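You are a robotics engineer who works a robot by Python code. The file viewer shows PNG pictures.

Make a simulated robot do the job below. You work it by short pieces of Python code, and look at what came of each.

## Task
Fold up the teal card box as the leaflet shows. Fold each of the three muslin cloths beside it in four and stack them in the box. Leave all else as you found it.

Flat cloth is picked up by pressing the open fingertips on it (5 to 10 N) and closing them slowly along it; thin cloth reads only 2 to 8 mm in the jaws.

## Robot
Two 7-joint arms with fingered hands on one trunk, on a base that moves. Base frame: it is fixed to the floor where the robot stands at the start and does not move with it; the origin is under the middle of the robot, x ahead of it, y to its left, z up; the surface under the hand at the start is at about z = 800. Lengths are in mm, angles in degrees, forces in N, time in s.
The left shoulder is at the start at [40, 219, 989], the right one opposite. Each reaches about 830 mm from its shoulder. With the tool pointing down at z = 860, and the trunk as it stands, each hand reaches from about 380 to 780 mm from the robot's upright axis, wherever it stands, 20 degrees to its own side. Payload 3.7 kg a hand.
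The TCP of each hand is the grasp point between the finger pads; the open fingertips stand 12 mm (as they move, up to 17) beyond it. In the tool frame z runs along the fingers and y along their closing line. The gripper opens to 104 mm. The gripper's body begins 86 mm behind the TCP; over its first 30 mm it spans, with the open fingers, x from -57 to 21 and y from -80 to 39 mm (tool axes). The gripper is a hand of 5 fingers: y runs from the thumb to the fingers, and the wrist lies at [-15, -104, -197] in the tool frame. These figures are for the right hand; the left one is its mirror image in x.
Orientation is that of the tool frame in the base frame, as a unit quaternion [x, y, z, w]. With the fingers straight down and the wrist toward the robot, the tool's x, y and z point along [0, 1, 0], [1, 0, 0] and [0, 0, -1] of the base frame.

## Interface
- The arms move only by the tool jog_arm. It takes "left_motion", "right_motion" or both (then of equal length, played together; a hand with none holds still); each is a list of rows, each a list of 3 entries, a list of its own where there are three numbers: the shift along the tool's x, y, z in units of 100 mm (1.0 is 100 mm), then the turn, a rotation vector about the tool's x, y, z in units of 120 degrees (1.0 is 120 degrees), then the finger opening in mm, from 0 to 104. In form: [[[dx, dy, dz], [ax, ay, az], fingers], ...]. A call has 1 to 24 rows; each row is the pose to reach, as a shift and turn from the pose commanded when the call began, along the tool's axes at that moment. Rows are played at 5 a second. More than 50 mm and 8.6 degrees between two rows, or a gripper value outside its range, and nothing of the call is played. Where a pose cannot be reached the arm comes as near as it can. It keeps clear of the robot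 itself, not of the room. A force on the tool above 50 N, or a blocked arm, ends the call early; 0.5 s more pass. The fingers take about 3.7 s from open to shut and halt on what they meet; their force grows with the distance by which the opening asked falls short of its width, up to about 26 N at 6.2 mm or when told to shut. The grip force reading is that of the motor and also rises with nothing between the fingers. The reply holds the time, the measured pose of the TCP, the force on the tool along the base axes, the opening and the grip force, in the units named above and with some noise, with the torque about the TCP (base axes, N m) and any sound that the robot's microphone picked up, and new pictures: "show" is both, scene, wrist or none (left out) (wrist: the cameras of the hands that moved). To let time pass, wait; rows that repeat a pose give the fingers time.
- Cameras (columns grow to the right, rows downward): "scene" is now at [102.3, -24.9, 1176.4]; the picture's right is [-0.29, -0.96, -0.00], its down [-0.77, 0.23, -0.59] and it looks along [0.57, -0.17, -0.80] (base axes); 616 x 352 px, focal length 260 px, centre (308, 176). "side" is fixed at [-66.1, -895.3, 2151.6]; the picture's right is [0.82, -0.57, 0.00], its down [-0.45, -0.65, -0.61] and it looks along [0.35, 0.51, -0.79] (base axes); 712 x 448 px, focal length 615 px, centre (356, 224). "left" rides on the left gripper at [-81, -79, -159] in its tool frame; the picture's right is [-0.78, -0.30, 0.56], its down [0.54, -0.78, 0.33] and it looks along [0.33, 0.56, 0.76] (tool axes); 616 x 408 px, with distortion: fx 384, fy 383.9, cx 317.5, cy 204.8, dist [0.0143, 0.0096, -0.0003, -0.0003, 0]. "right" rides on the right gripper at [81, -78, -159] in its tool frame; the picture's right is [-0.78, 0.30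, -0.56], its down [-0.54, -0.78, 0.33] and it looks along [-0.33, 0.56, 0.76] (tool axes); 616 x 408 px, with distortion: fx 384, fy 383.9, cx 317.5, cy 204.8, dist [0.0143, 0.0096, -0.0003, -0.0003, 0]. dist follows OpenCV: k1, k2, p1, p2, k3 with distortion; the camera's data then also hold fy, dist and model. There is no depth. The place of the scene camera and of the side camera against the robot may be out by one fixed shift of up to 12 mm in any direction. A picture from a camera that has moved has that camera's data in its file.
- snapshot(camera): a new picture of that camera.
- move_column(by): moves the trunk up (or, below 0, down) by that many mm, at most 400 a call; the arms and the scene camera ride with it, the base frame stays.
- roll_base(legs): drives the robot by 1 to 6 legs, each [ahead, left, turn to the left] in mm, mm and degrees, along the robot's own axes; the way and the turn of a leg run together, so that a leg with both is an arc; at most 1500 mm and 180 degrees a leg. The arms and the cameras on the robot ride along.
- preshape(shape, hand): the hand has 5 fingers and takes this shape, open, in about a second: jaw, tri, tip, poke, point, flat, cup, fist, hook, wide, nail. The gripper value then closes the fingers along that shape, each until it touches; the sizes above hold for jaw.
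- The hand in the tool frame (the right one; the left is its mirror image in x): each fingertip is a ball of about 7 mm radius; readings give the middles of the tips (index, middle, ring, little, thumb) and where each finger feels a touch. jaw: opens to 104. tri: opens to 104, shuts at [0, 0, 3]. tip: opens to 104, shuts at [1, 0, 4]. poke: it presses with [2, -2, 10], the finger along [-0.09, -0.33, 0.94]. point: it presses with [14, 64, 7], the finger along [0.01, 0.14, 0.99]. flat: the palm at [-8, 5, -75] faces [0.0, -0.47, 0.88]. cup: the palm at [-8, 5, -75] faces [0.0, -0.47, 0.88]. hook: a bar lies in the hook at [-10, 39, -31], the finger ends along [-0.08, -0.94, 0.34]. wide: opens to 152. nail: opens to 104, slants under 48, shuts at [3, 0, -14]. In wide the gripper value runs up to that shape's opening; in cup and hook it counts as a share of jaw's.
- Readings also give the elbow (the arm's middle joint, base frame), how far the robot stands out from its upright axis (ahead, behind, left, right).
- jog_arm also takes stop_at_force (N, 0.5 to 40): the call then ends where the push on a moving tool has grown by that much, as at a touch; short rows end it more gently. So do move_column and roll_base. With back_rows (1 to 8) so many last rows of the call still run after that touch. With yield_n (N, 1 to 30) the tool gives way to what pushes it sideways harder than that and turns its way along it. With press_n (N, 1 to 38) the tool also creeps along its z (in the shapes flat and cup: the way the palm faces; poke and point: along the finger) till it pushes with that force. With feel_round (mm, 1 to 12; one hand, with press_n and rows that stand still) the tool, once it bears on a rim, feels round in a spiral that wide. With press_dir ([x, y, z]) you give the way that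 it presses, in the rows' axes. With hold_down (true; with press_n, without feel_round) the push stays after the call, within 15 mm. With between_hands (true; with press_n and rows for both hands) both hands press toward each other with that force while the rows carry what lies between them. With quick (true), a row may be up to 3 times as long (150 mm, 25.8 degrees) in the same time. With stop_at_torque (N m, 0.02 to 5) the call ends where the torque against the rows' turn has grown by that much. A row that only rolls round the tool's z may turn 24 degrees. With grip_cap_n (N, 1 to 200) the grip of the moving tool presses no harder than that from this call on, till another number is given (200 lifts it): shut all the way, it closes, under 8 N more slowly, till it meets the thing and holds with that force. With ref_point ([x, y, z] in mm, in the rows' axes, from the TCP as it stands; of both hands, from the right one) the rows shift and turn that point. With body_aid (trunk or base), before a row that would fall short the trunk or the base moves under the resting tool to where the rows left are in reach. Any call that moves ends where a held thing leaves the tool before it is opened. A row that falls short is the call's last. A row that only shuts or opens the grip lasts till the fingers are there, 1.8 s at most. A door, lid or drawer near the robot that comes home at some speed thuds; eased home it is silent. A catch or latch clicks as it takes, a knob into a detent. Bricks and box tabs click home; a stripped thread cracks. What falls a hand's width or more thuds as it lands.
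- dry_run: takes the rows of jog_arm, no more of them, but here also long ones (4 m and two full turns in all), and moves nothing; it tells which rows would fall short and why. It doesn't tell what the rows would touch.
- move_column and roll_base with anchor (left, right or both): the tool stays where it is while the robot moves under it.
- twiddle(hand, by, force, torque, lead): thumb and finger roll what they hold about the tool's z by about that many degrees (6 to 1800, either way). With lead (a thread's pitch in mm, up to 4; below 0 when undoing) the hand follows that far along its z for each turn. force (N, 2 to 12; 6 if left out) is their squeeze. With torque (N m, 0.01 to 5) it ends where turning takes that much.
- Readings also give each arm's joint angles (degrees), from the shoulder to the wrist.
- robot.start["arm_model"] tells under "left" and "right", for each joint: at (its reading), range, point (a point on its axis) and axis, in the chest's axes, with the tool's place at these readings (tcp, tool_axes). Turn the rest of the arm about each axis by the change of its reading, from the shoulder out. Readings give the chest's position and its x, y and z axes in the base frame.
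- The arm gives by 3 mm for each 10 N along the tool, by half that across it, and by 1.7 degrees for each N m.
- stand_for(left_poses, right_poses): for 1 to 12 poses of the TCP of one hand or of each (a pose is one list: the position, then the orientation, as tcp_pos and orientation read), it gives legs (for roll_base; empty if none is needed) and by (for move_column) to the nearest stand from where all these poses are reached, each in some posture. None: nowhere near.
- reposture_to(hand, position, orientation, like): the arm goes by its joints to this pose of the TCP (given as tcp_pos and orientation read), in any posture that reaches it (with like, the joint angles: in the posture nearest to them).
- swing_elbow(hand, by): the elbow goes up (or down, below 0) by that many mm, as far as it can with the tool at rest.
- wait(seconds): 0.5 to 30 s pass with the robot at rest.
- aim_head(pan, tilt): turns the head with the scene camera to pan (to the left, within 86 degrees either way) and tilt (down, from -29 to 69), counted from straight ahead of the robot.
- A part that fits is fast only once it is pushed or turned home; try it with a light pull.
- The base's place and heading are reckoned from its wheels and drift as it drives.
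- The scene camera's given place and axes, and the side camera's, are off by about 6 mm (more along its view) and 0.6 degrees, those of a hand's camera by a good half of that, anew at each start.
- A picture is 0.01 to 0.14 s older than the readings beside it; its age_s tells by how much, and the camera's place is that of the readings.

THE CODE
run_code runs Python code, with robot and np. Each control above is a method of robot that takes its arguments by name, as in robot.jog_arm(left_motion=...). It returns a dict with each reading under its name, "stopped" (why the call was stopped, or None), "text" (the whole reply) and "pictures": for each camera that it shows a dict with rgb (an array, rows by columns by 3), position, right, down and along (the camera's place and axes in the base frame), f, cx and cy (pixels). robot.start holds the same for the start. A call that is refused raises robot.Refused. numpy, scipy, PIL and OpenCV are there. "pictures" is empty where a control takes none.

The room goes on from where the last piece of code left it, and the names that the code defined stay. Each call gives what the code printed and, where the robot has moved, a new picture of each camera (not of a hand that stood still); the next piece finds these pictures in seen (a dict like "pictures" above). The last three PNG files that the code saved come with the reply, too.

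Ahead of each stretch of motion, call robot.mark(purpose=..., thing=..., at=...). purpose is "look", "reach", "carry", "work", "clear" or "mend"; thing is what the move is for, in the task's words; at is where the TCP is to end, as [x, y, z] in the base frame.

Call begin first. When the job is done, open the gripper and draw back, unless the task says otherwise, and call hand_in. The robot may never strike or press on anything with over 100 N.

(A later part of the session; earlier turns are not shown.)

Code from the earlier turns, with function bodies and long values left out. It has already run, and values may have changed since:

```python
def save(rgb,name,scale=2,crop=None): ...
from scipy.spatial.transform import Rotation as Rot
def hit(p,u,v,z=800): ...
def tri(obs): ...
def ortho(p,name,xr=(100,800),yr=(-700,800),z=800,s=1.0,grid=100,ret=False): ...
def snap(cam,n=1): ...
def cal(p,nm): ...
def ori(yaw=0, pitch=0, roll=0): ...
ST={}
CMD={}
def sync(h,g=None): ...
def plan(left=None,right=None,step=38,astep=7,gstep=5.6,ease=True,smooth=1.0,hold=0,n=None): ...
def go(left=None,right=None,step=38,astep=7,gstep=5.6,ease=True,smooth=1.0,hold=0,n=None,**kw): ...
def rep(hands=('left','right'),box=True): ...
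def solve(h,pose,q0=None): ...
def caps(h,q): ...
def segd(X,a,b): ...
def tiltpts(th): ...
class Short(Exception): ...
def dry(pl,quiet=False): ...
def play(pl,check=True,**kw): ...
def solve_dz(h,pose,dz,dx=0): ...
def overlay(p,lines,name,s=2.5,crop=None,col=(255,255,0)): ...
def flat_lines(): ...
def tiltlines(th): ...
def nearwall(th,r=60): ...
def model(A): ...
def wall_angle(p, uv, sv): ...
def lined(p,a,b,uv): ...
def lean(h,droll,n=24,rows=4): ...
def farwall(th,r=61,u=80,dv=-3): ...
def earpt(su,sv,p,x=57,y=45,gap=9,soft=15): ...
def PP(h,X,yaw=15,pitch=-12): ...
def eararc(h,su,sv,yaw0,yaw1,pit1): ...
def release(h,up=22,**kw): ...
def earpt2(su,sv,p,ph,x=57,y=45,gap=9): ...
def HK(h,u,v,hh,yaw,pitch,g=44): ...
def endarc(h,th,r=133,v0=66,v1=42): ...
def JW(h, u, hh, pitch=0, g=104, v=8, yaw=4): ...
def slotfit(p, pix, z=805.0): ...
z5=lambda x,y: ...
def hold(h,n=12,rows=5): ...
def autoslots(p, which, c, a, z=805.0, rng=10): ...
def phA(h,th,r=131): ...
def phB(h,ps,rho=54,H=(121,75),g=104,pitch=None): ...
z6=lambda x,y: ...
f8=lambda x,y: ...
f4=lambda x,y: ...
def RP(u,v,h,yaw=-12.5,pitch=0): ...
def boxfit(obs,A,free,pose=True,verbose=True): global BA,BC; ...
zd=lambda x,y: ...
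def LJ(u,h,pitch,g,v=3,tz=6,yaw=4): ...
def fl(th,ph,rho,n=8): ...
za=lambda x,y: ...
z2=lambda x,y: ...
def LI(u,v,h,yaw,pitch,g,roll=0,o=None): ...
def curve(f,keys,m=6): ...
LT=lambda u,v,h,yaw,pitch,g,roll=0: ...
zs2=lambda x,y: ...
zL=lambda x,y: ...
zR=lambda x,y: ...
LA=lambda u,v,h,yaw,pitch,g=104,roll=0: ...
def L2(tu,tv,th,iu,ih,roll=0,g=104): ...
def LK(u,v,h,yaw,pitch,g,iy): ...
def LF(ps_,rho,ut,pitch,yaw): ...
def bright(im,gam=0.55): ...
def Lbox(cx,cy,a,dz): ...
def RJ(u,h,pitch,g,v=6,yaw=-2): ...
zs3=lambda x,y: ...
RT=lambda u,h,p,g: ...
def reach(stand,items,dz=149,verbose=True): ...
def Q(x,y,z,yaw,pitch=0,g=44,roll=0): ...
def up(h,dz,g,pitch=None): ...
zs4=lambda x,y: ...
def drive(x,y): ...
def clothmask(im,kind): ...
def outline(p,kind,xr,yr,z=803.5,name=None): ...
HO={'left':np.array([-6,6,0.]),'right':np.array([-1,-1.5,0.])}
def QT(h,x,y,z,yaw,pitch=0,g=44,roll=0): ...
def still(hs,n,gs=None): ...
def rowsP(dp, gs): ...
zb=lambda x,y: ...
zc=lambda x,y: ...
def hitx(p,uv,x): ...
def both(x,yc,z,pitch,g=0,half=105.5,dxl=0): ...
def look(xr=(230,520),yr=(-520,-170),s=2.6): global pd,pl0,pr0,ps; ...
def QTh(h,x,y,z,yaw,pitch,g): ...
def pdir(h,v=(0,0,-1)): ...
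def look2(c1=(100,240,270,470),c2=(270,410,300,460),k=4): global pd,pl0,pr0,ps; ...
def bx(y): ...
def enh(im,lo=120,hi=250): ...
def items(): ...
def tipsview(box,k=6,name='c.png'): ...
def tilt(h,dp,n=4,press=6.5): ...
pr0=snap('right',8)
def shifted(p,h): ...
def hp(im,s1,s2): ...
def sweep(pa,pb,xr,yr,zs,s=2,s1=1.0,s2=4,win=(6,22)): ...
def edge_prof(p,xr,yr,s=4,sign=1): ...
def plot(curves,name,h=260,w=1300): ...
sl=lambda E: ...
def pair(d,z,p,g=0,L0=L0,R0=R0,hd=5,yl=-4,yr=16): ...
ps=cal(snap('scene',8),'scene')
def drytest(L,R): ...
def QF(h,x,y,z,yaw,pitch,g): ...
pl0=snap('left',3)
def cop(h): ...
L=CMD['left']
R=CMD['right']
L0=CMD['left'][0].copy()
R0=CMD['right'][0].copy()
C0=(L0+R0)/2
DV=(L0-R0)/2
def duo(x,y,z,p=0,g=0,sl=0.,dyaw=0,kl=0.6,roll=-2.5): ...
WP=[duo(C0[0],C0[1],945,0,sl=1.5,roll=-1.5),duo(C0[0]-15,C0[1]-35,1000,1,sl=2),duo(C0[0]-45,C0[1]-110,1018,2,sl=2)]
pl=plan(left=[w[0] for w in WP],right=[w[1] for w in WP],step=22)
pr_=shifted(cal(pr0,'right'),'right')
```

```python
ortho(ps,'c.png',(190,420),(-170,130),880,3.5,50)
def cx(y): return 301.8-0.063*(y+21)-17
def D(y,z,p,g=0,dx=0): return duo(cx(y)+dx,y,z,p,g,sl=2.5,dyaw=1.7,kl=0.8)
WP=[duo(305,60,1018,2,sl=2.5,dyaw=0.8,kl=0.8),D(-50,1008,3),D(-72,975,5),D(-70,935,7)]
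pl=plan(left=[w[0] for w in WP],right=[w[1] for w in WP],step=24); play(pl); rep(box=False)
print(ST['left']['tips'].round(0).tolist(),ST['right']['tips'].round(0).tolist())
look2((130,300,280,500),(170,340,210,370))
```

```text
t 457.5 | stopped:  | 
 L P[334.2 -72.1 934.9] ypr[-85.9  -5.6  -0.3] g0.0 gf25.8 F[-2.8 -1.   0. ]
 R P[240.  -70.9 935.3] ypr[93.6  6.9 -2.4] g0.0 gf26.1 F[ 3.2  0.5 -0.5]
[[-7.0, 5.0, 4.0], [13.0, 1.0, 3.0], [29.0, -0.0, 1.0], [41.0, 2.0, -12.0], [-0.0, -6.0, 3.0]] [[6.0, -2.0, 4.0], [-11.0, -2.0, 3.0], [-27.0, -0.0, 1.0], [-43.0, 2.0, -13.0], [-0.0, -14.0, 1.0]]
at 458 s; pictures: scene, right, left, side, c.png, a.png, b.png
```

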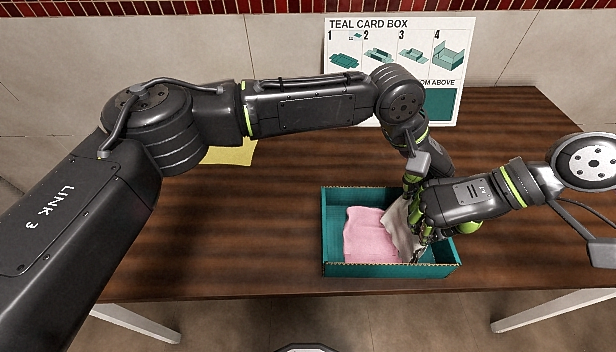

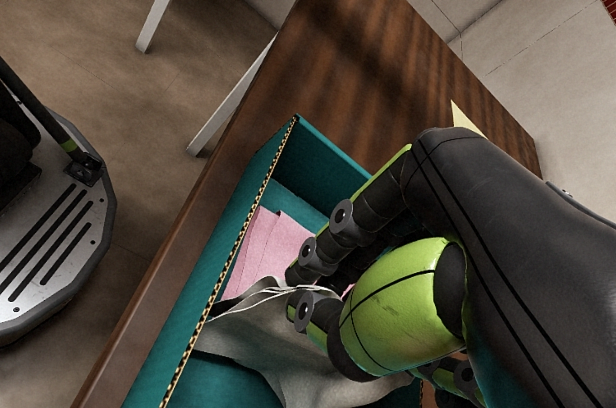

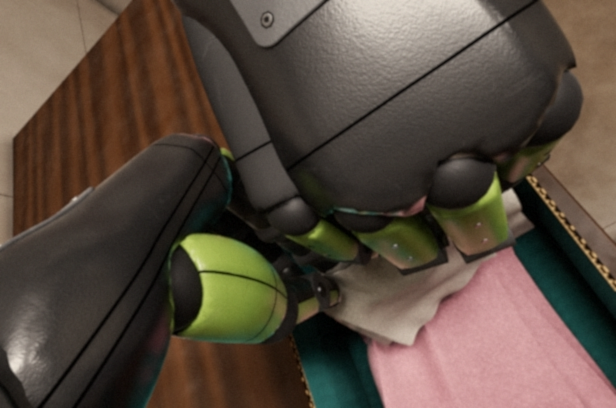

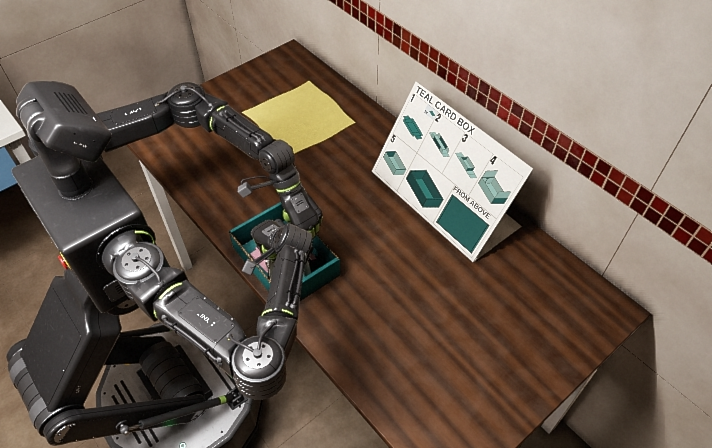

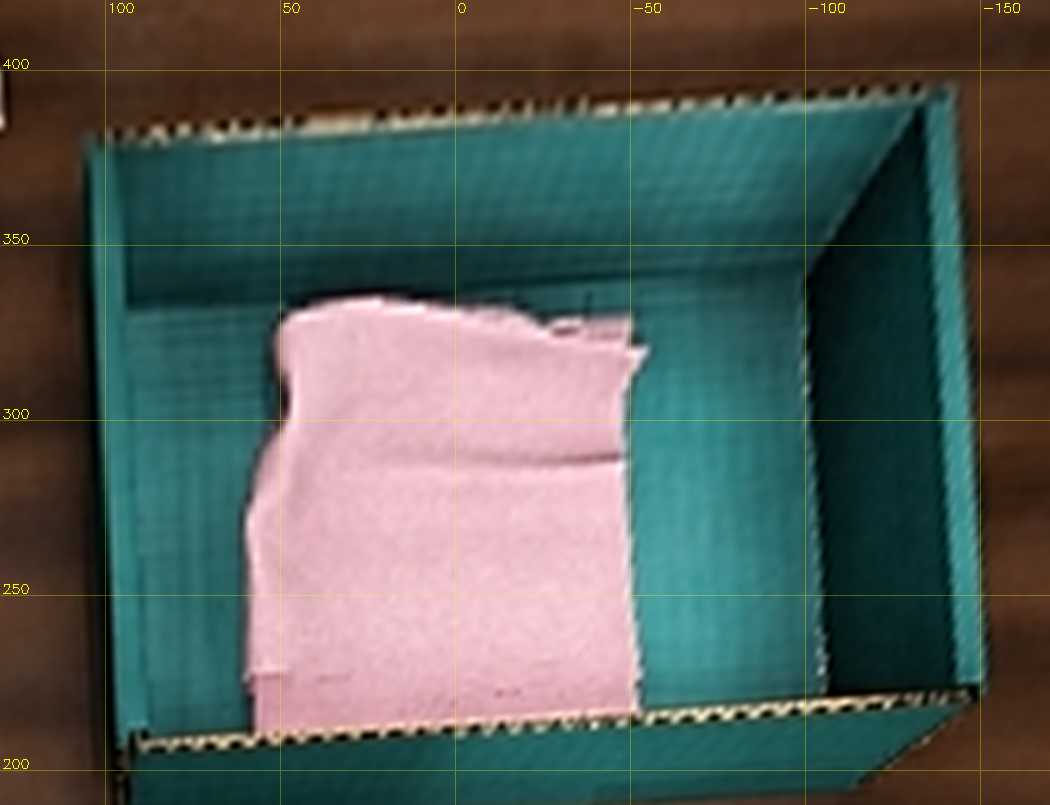

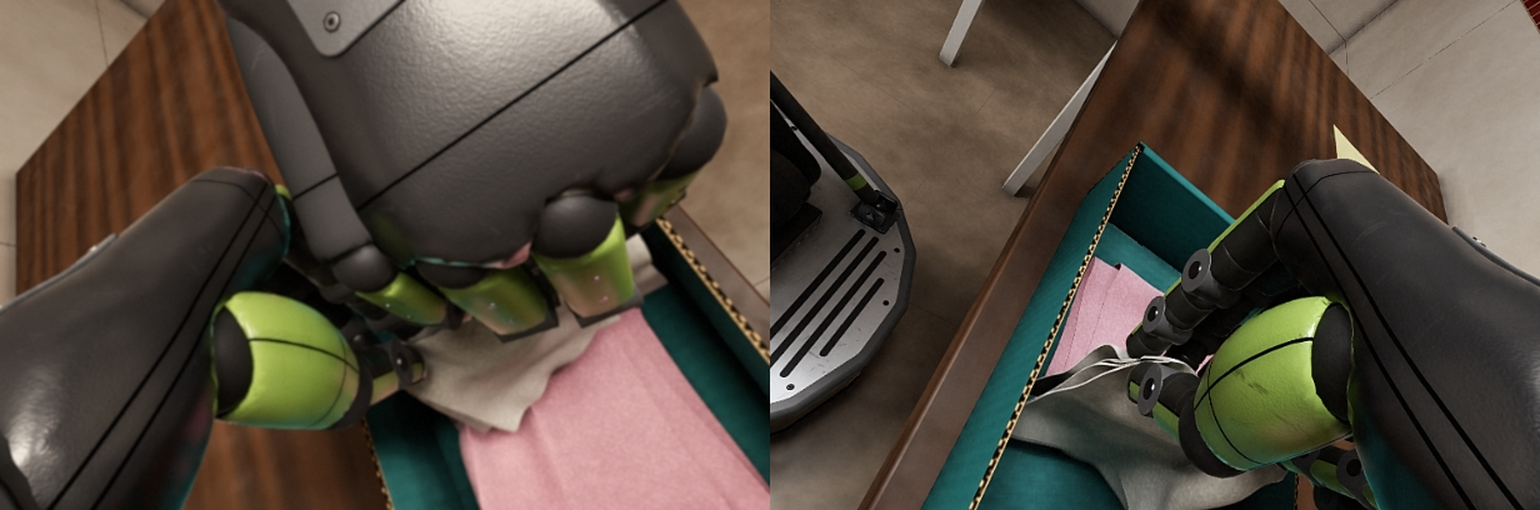

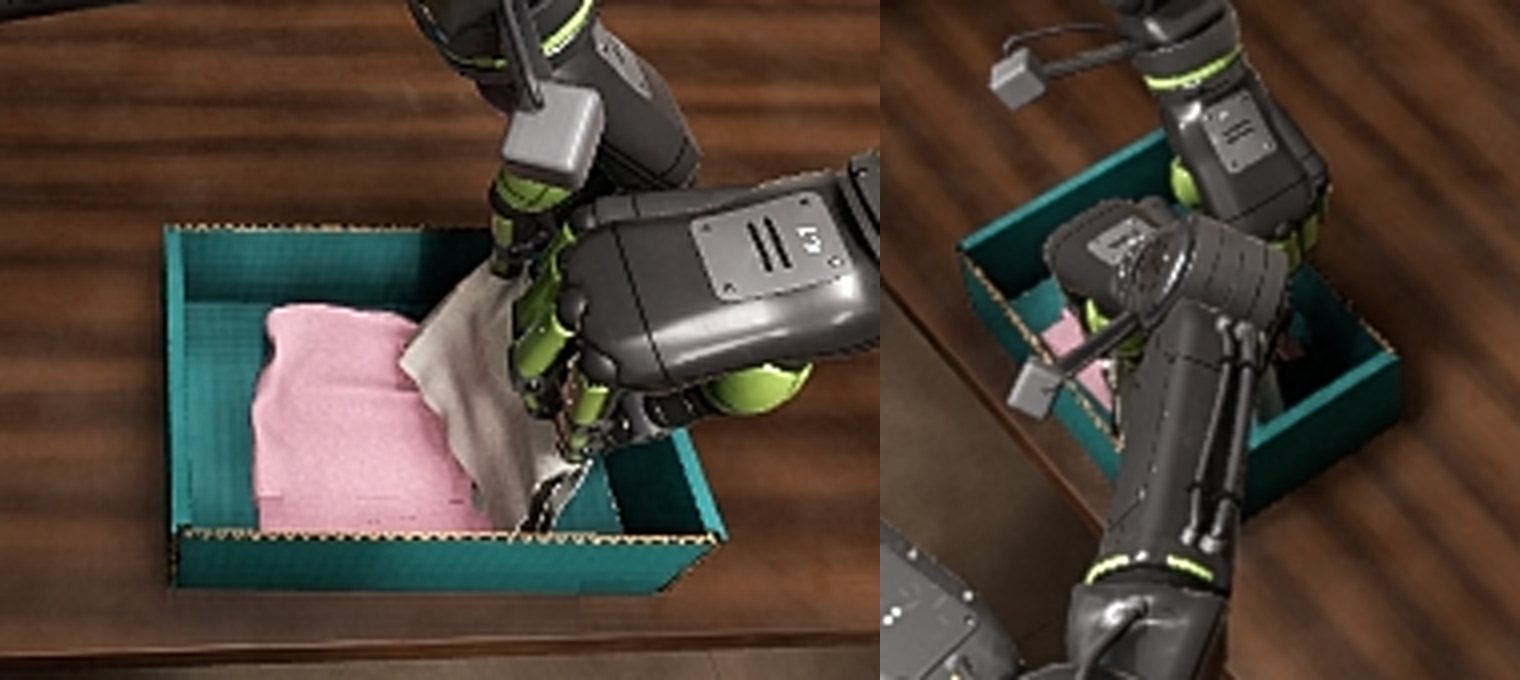

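```python
pc=cal(pr0,'right')
for nm,p,pts in(('R near',pc,((293,124),(228,264),(163,404))),('L near',pl0,((531,181),(612,279))),('L far',pl0,((293,341),(311,402)))):
    for uv in pts:
        X=hit(p,*uv,880); ref=(213.1-0.0617*X[1]) if 'near' in nm else 386-0.055*X[1]; print(nm,X.round(1),'true-told dx',round(ref-X[0],1))
tipsview((370,150,480,280),8)
save(bright(np.hstack([pl0['rgb'],pr0['rgb']]),0.6),'a.png',1.25)
```

```text
R near [209.6  82.7 880. ] true-told dx -1.6
R near [216.1 -57.  880. ] true-told dx 0.5
R near [ 219.9 -133.8  880. ] true-told dx 1.4
L near [227. -86. 880.] true-told dx -8.6
L near [222.3 -28.6 880. ] true-told dx -7.5
L far [396.7 -60.3 880. ] true-told dx -7.4
L far [395.2 -22.8 880. ] true-told dx -8.0
at 458 s; pictures: c.png, a.png
```

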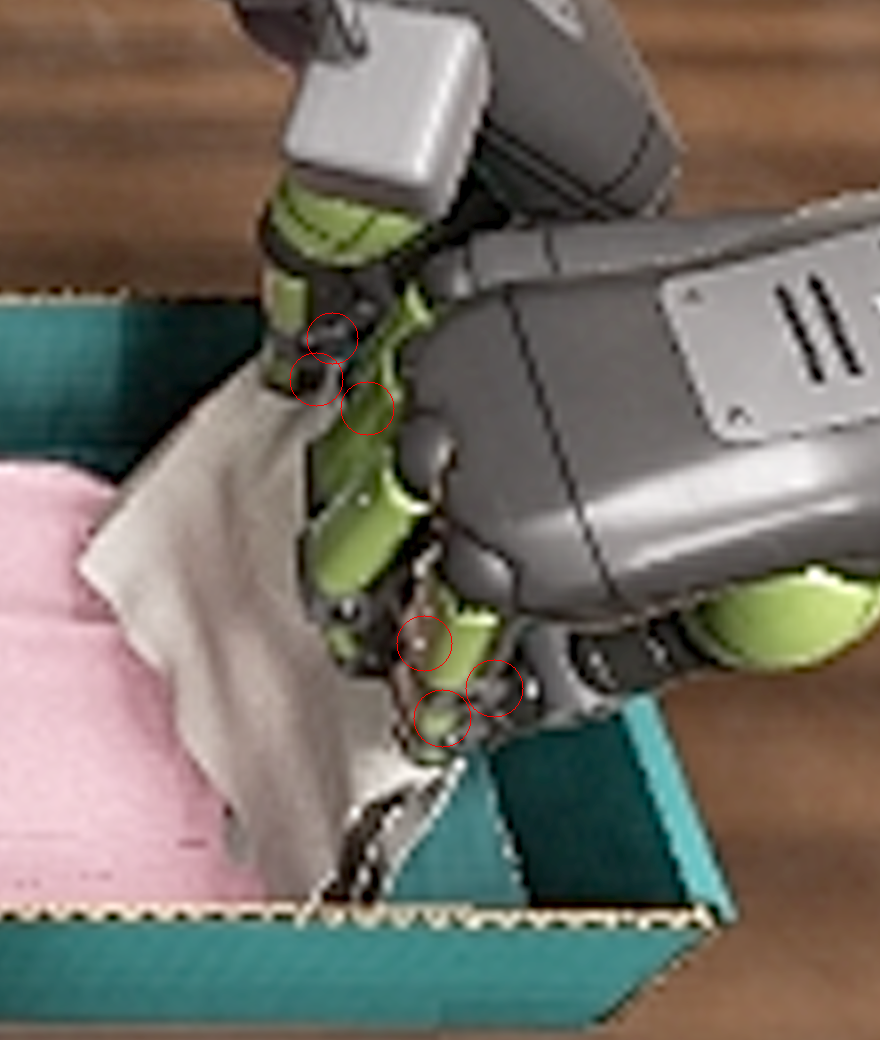

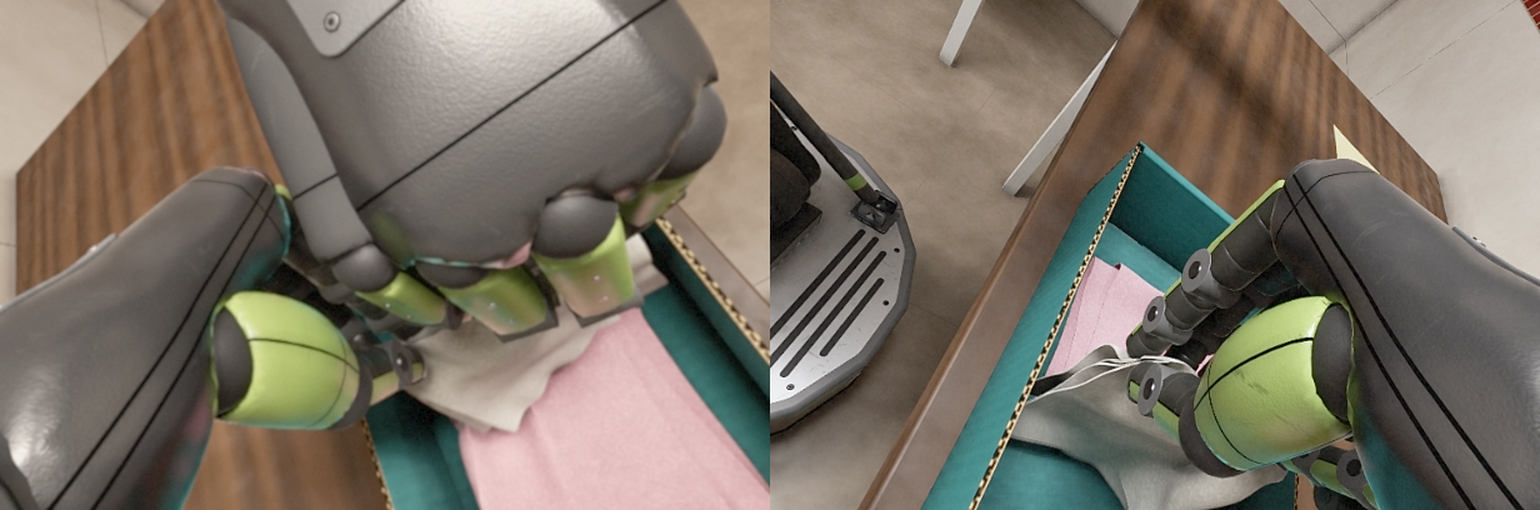

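```python
def D(y,z,p,g=0,dx=4): return duo(cx(y)+dx,y,z,p,g,sl=5.5,dyaw=1.7,kl=0.8,roll=-2)
WP=[D(-60,926,8),D(-38,908,11),D(-11,885,14),D(14,860,17),D(36,836,20)]
pl=plan(left=[w[0] for w in WP],right=[w[1] for w in WP],step=16); print(len(pl['left'])); play(pl); rep(box=False)
print(ST['left']['tips'].round(0).tolist(),ST['right']['tips'].round(0).tolist())
look2((130,300,280,500),(170,340,210,370))
```

```text
11
t 460.6 | stopped:  | 
 L P[331.5  35.  835.8] ypr[-85.7 -15.9  -0.1] g0.0 gf26.3 F[-1.6 -1.2 -0.1]
 R P[238.7  35.2 836.5] ypr[93.7 19.7 -2. ] g0.0 gf25.5 F[ 2.3  0.2 -0.2]
[[-7.0, 5.0, 4.0], [13.0, 1.0, 3.0], [29.0, -0.0, 1.0], [41.0, 2.0, -12.0], [-0.0, -6.0, 3.0]] [[6.0, -2.0, 4.0], [-12.0, -2.0, 2.0], [-27.0, -0.0, 1.0], [-43.0, 2.0, -13.0], [-0.0, -14.0, 1.0]]
at 461 s; pictures: scene, right, left, side, a.png, b.png
```

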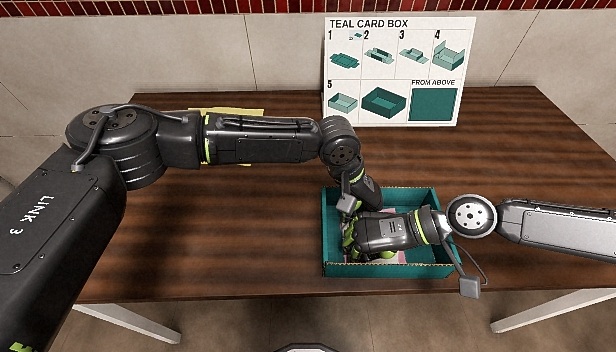

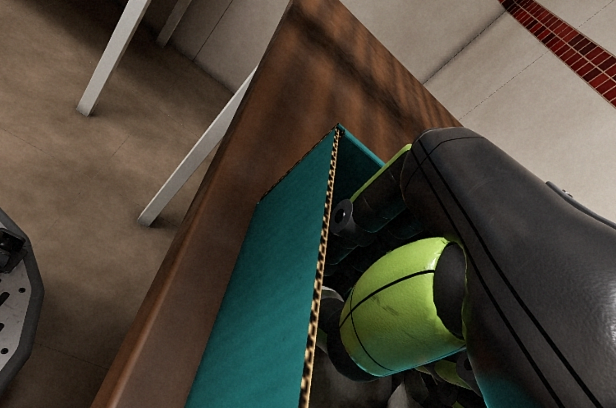

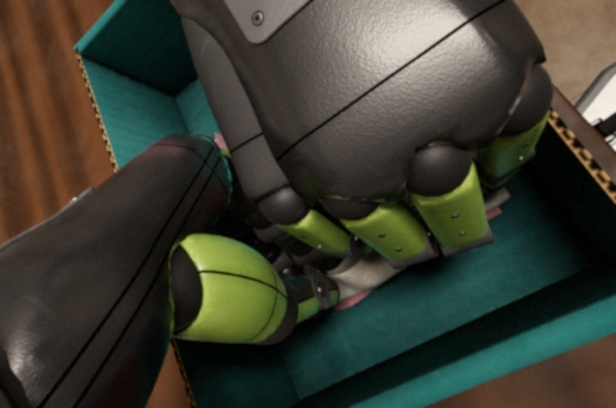

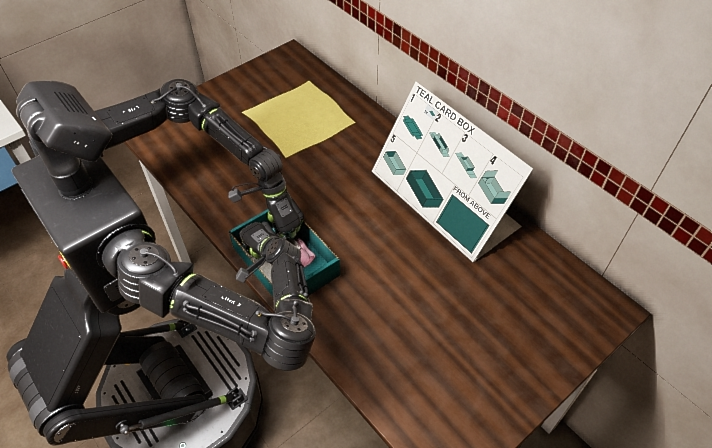

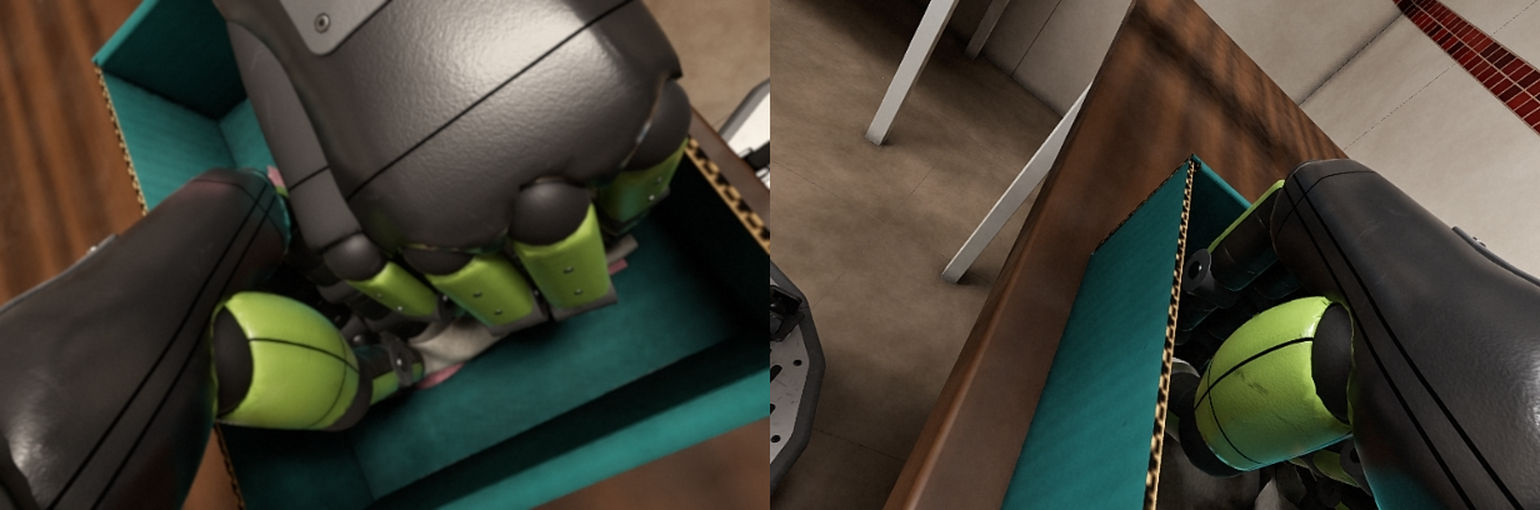

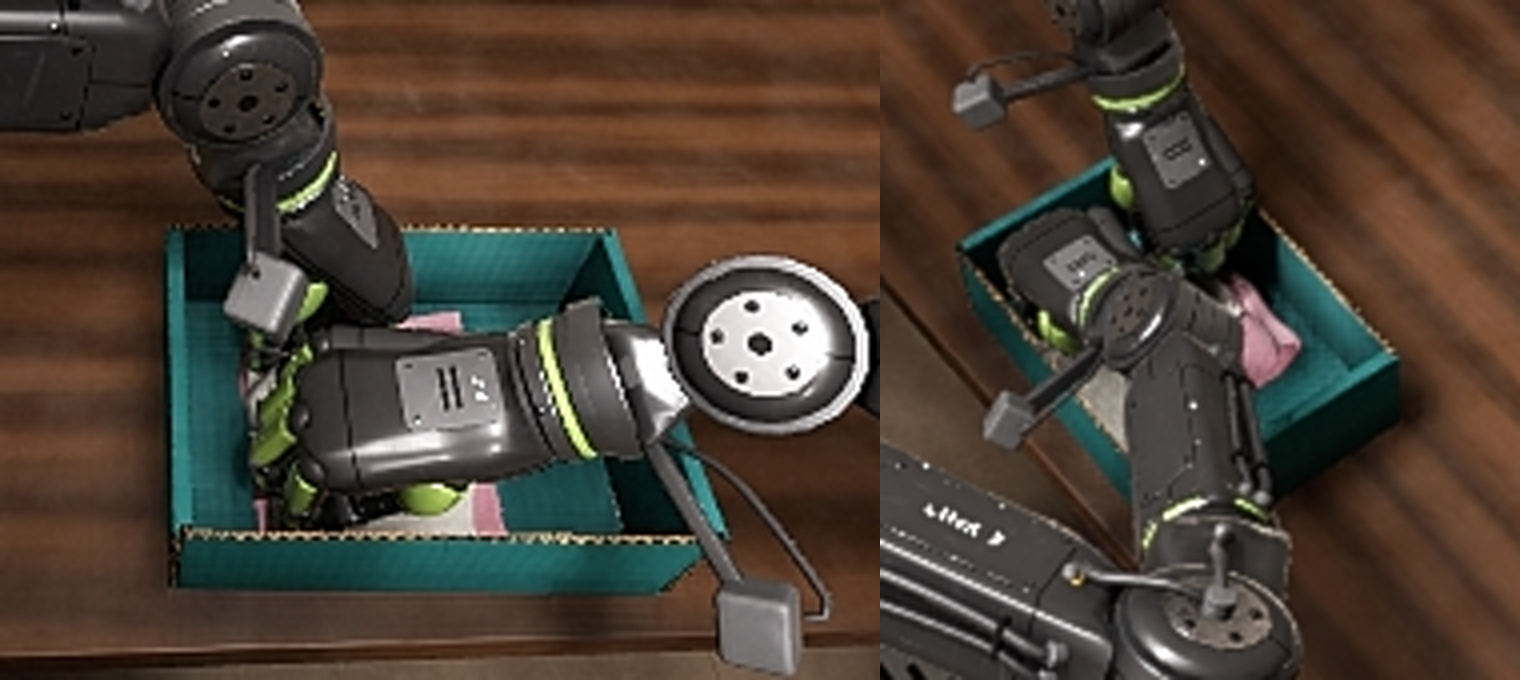

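```python
robot.mark(purpose='clear',thing='white muslin cloth',at=[285,35,950])
WP=[D(37,839,20,22),D(38,846,19,32),D(38,872,16,32),D(34,915,10,32)]
l,r_=WP[-1]
pl=plan(left=[w[0] for w in WP]+[QT('left',345,75,950,-78,-3,36),QT('left',365,150,960,-55,0,42)],right=[w[1] for w in WP]+[QT('right',238,-5,945,90,6,36),QT('right',260,-75,960,66,2,42)],step=24,smooth=0.5); print(len(pl['left']))
play(pl); rep(box=False)
look2((130,300,280,500),(170,340,210,370)); ortho(ps,'c.png',(190,420),(-170,130),820,3.5,50)
```

```text
16
t 466.1 | stopped:  | 
 L P[372.5 149.1 959.7] ypr[-55.2  -0.   -0.1] g41.8 gf0.0 F[ 0.1  0.1 -0.1]
 R P[255.  -71.2 960.8] ypr[66.1  2.2  0. ] g42.2 gf0.1 F[ 0.4 -0.8 -0.3]
at 466 s; pictures: scene, right, left, side, a.png, b.png, c.png
```

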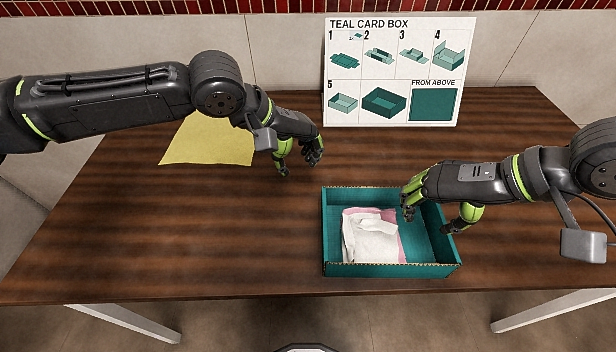

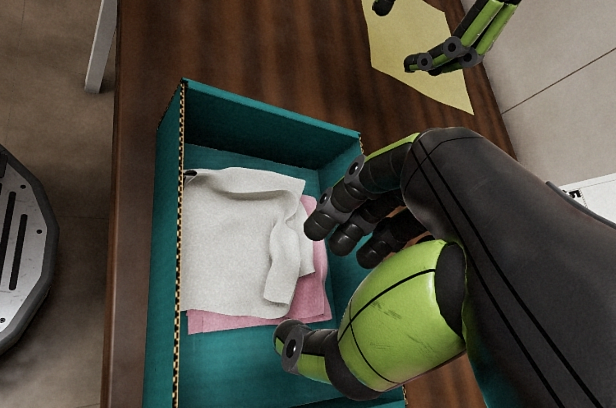

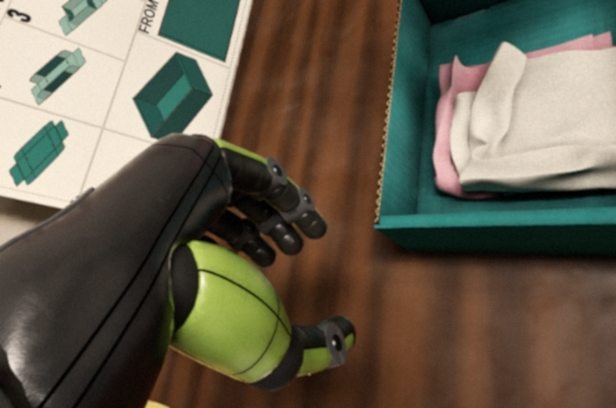

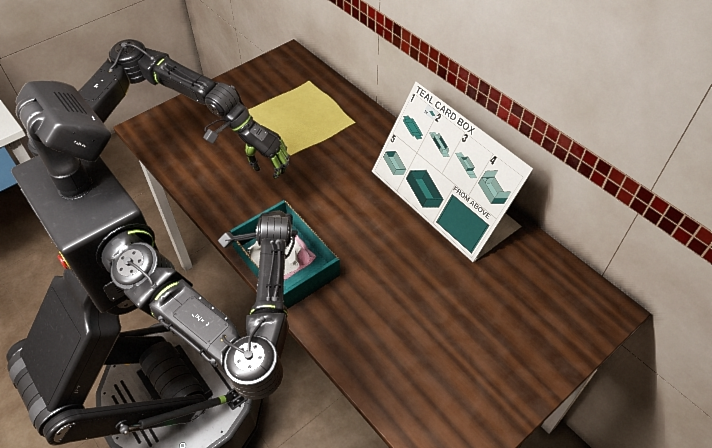

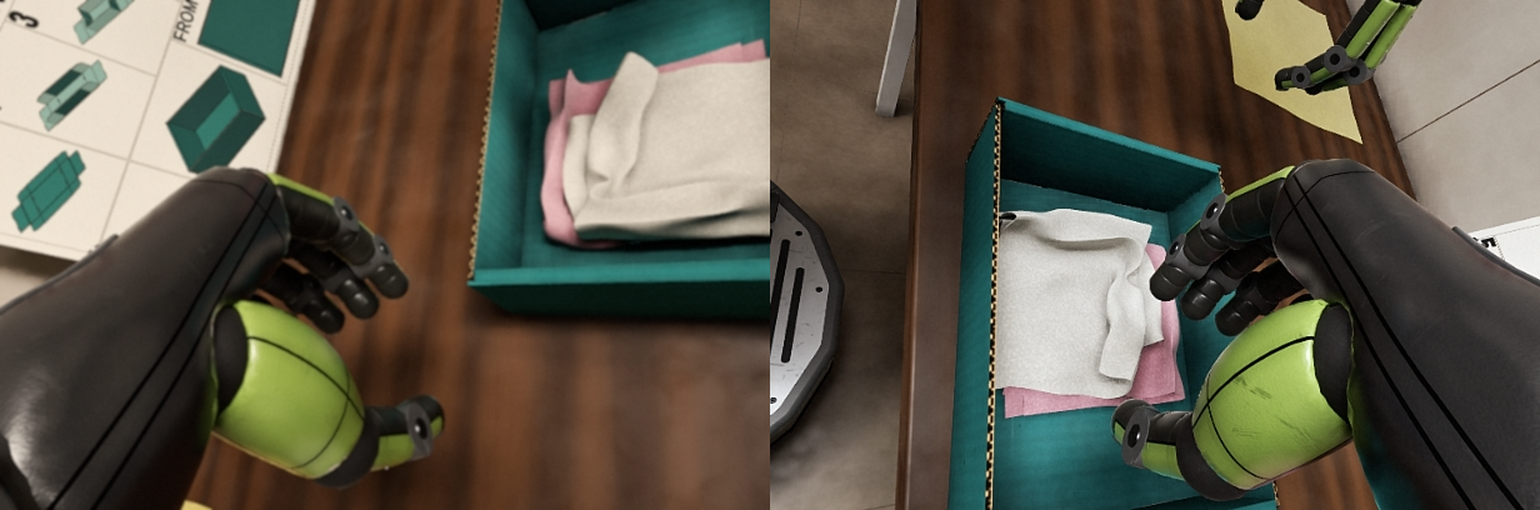

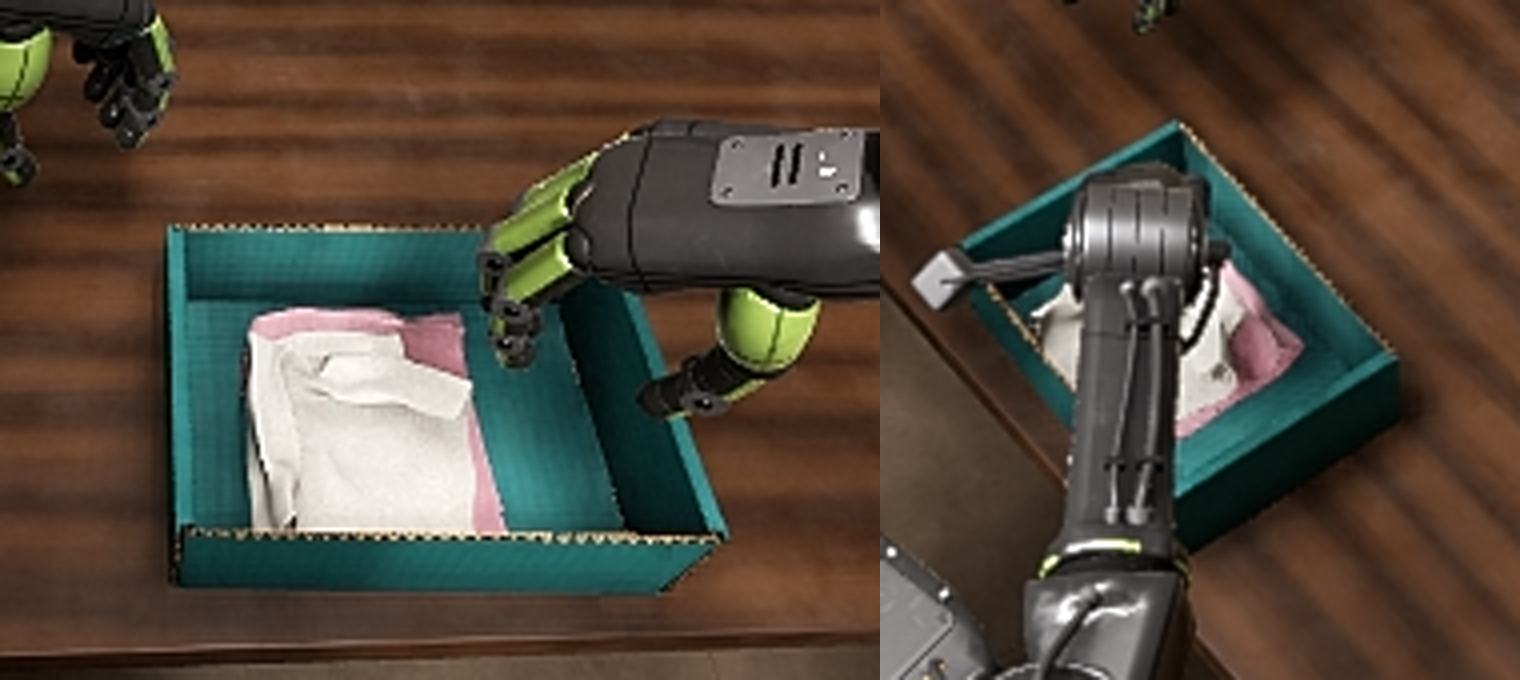

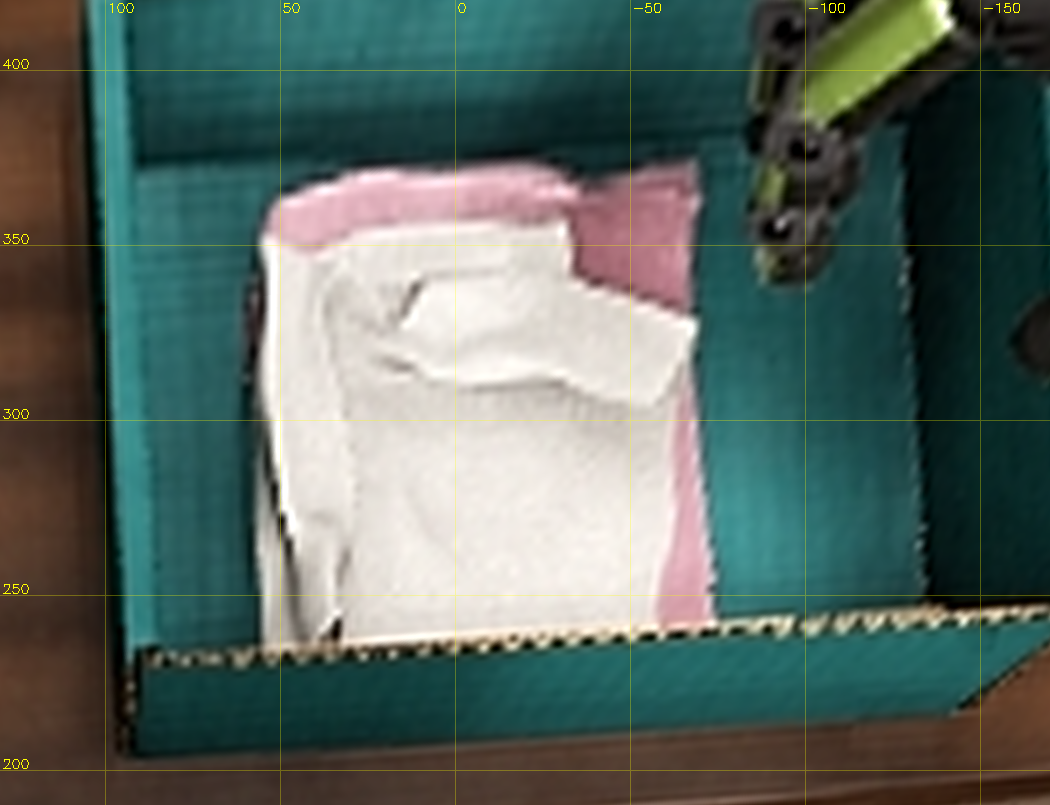

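```python
pr0=snap('right',10); pl0=snap('left',10); ps=cal(snap('scene',12),'scene')
save(enh(pr0['rgb'],50,200),'a.png',5,(165,150,345,345)); save(enh(pl0['rgb'],50,215),'b.png',5,(420,15,616,210)); save(enh(ps['rgb'],140,255),'c.png',13,(335,200,410,270))
```

```text
at 466 s; pictures: a.png, b.png, c.png
```

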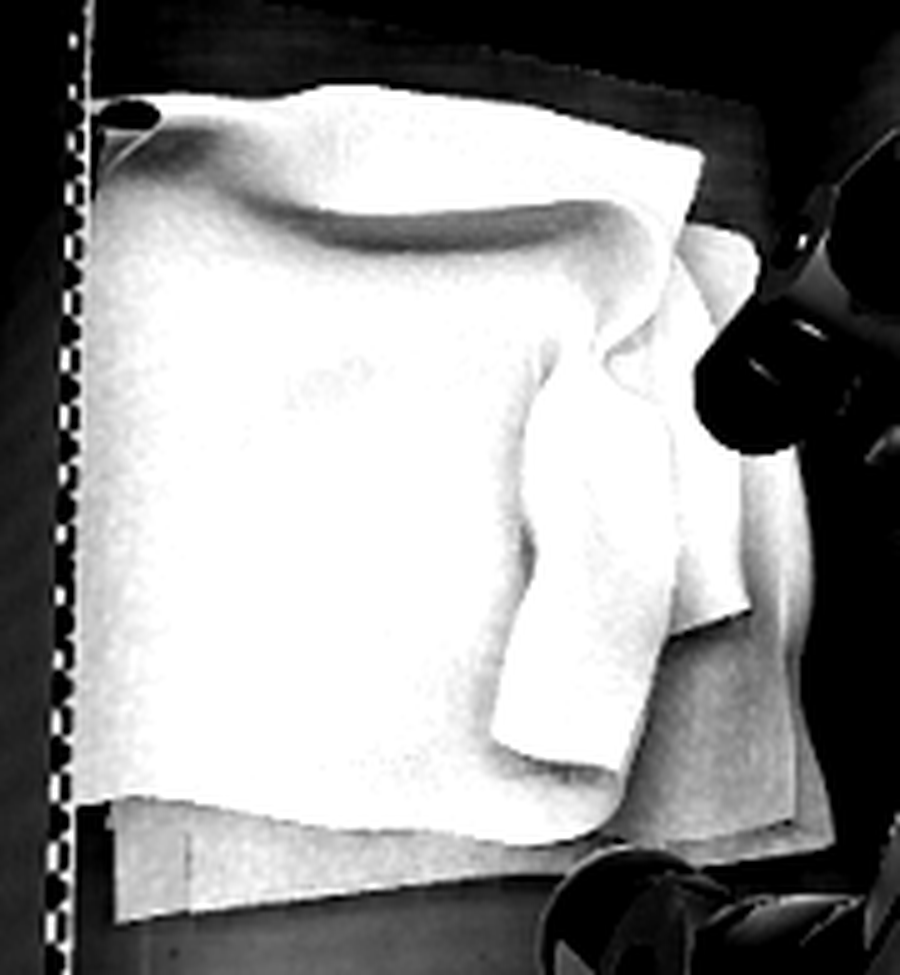

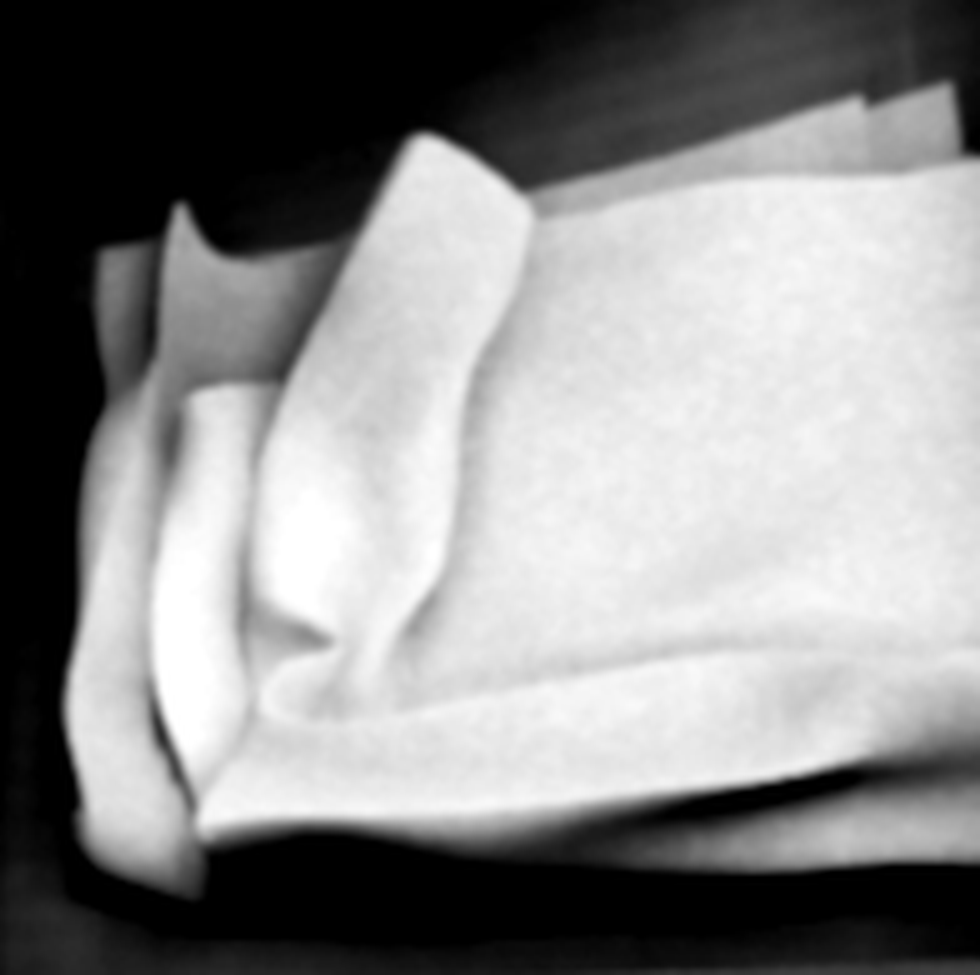

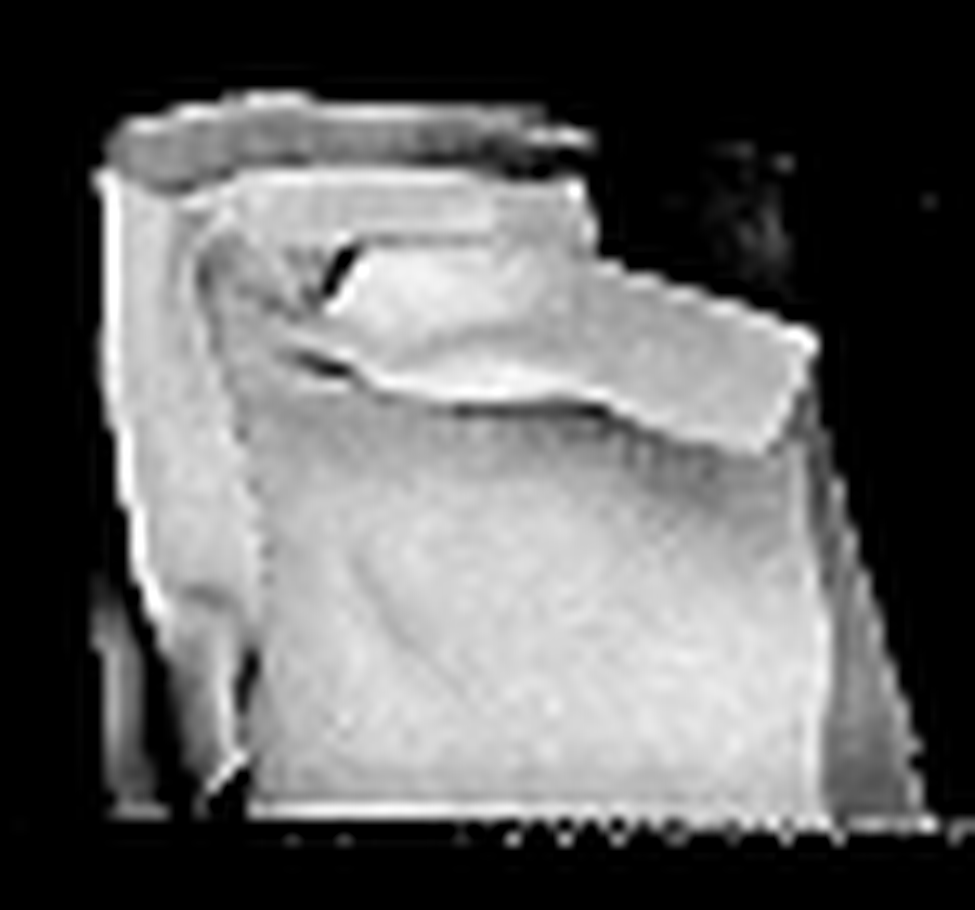

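```python
HO['right']=np.array([1,-1.5,0.]); HO['left']=np.array([-7.5,3,0.])
pr_=shifted(cal(pr0,'right'),'right'); pl_=shifted(pl0,'left')
for nm,o in {'end a':[(pr_,263.4,297.6),(pl_,527,56.6),(ps,393.5,234.8)],'end b':[(pr_,289.4,304.4),(pl_,504,41.4),(ps,397.9,225.8)],'crease far':[(pr_,305.6,180.6),(pl_,460,182.6),(ps,342.5,213.2)],
 'lower half end':[(pl_,457,94),(ps,379.8,213.8)],'bump':[(pl_,486.5,143),(ps,360.3,223.5)],'pink tip':[(pr_,323.6,314.6),(pl_,456,55.5)],'pink near':[(pr_,188,334),(pl_,610,31.4)]}.items():
    X,e=tri(o); print(nm,X.round(0),[float(v) for v in e])
```

```text
end a [300. -55. 830.] [0.8, 1.9, 1.8]
end b [315. -62. 845.] [0.4, 1.7, 1.9]
crease far [338.  56. 844.] [0.7, 0.6, 1.1]
lower half end [350. -29. 833.] [1.8, 1.8]
bump [326.  15. 825.] [1.0, 1.0]
pink tip [355. -68. 836.] [0.6, 0.6]
pink near [248. -81. 808.] [1.4, 1.4]
at 466 s; pictures: none, as the robot has not moved
```

```python
I=[]
for x,yc,z,p,a in[(623,438,814,0,1.5),(600,438,945,0,1.5),(470,435,935,-4,1.5),(335,432,823,-20,1.5),(335,432,900,-8,1.5)]:
    c,s=np.cos(np.radians(a)),np.sin(np.radians(a))
    I+=[('left',(round(x-105*s),round(yc+105*c),z),a-10,p),('right',(round(x+105*s),round(yc-105*c),z),a+10,p)]
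e=reach((-75,325,4),I)
if e.max()<1:
    robot.mark(purpose='reach',thing='yellow muslin cloth',at=[623,438,900])
    drive(-72,328); rep(box=False)
    look((440,800),(250,640),2.4)
```

```text
left  (620, 543, 814) -8.5 0 [ 79.  18. -96.  41.  80. -40.  16.] 0.0
  right (626, 333, 814) 11.5 0 [  82.    2. -107.   36.   76.  -42.   39.] 0.0
  left  (597, 543, 945) -8.5 0 [ 93.  27. -95.  60.  79. -54.  25.] 0.0
  right (603, 333, 945) 11.5 0 [ 94.  11. -97.  56.  71. -58.  45.] 0.0
  left  (467, 540, 935) -8.5 -4 [ 95.  45. -96.  98.  70. -62.  46.] 0.0
  right (473, 330, 935) 11.5 -4 [  99.   23. -102.   93.   67.  -67.   70.] 0.0
  left  (332, 537, 823) -8.5 -20 [  85.   51. -102.  114.   66.  -67.   57.] 0.0
  right (338, 327, 823) 11.5 -20 [  87.   23. -105.  107.   66.  -73.   82.] 0.0
  left  (332, 537, 900) -8.5 -8 [ 90.  58. -96. 126.  61. -70.  62.] 0.0
  right (338, 327, 900) 11.5 -8 [ 93.  26. -99. 119.  59. -81.  90.] 0.0
None [-77.5, 323.6, 4.1]
t 468.4 | stopped:  | 
 L P[386.1 364.7 959.6] ypr[-55.2   0.   -0.3] g41.8 gf0.0 F[0.3 0.  0.2]
 R P[268.2 144.7 960.2] ypr[66.1  1.9  0. ] g42.2 gf0.1 F[ 0.3 -0.6 -0.4]
at 468 s; pictures: scene, right, left, side, a.png, b.png, c.png
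```

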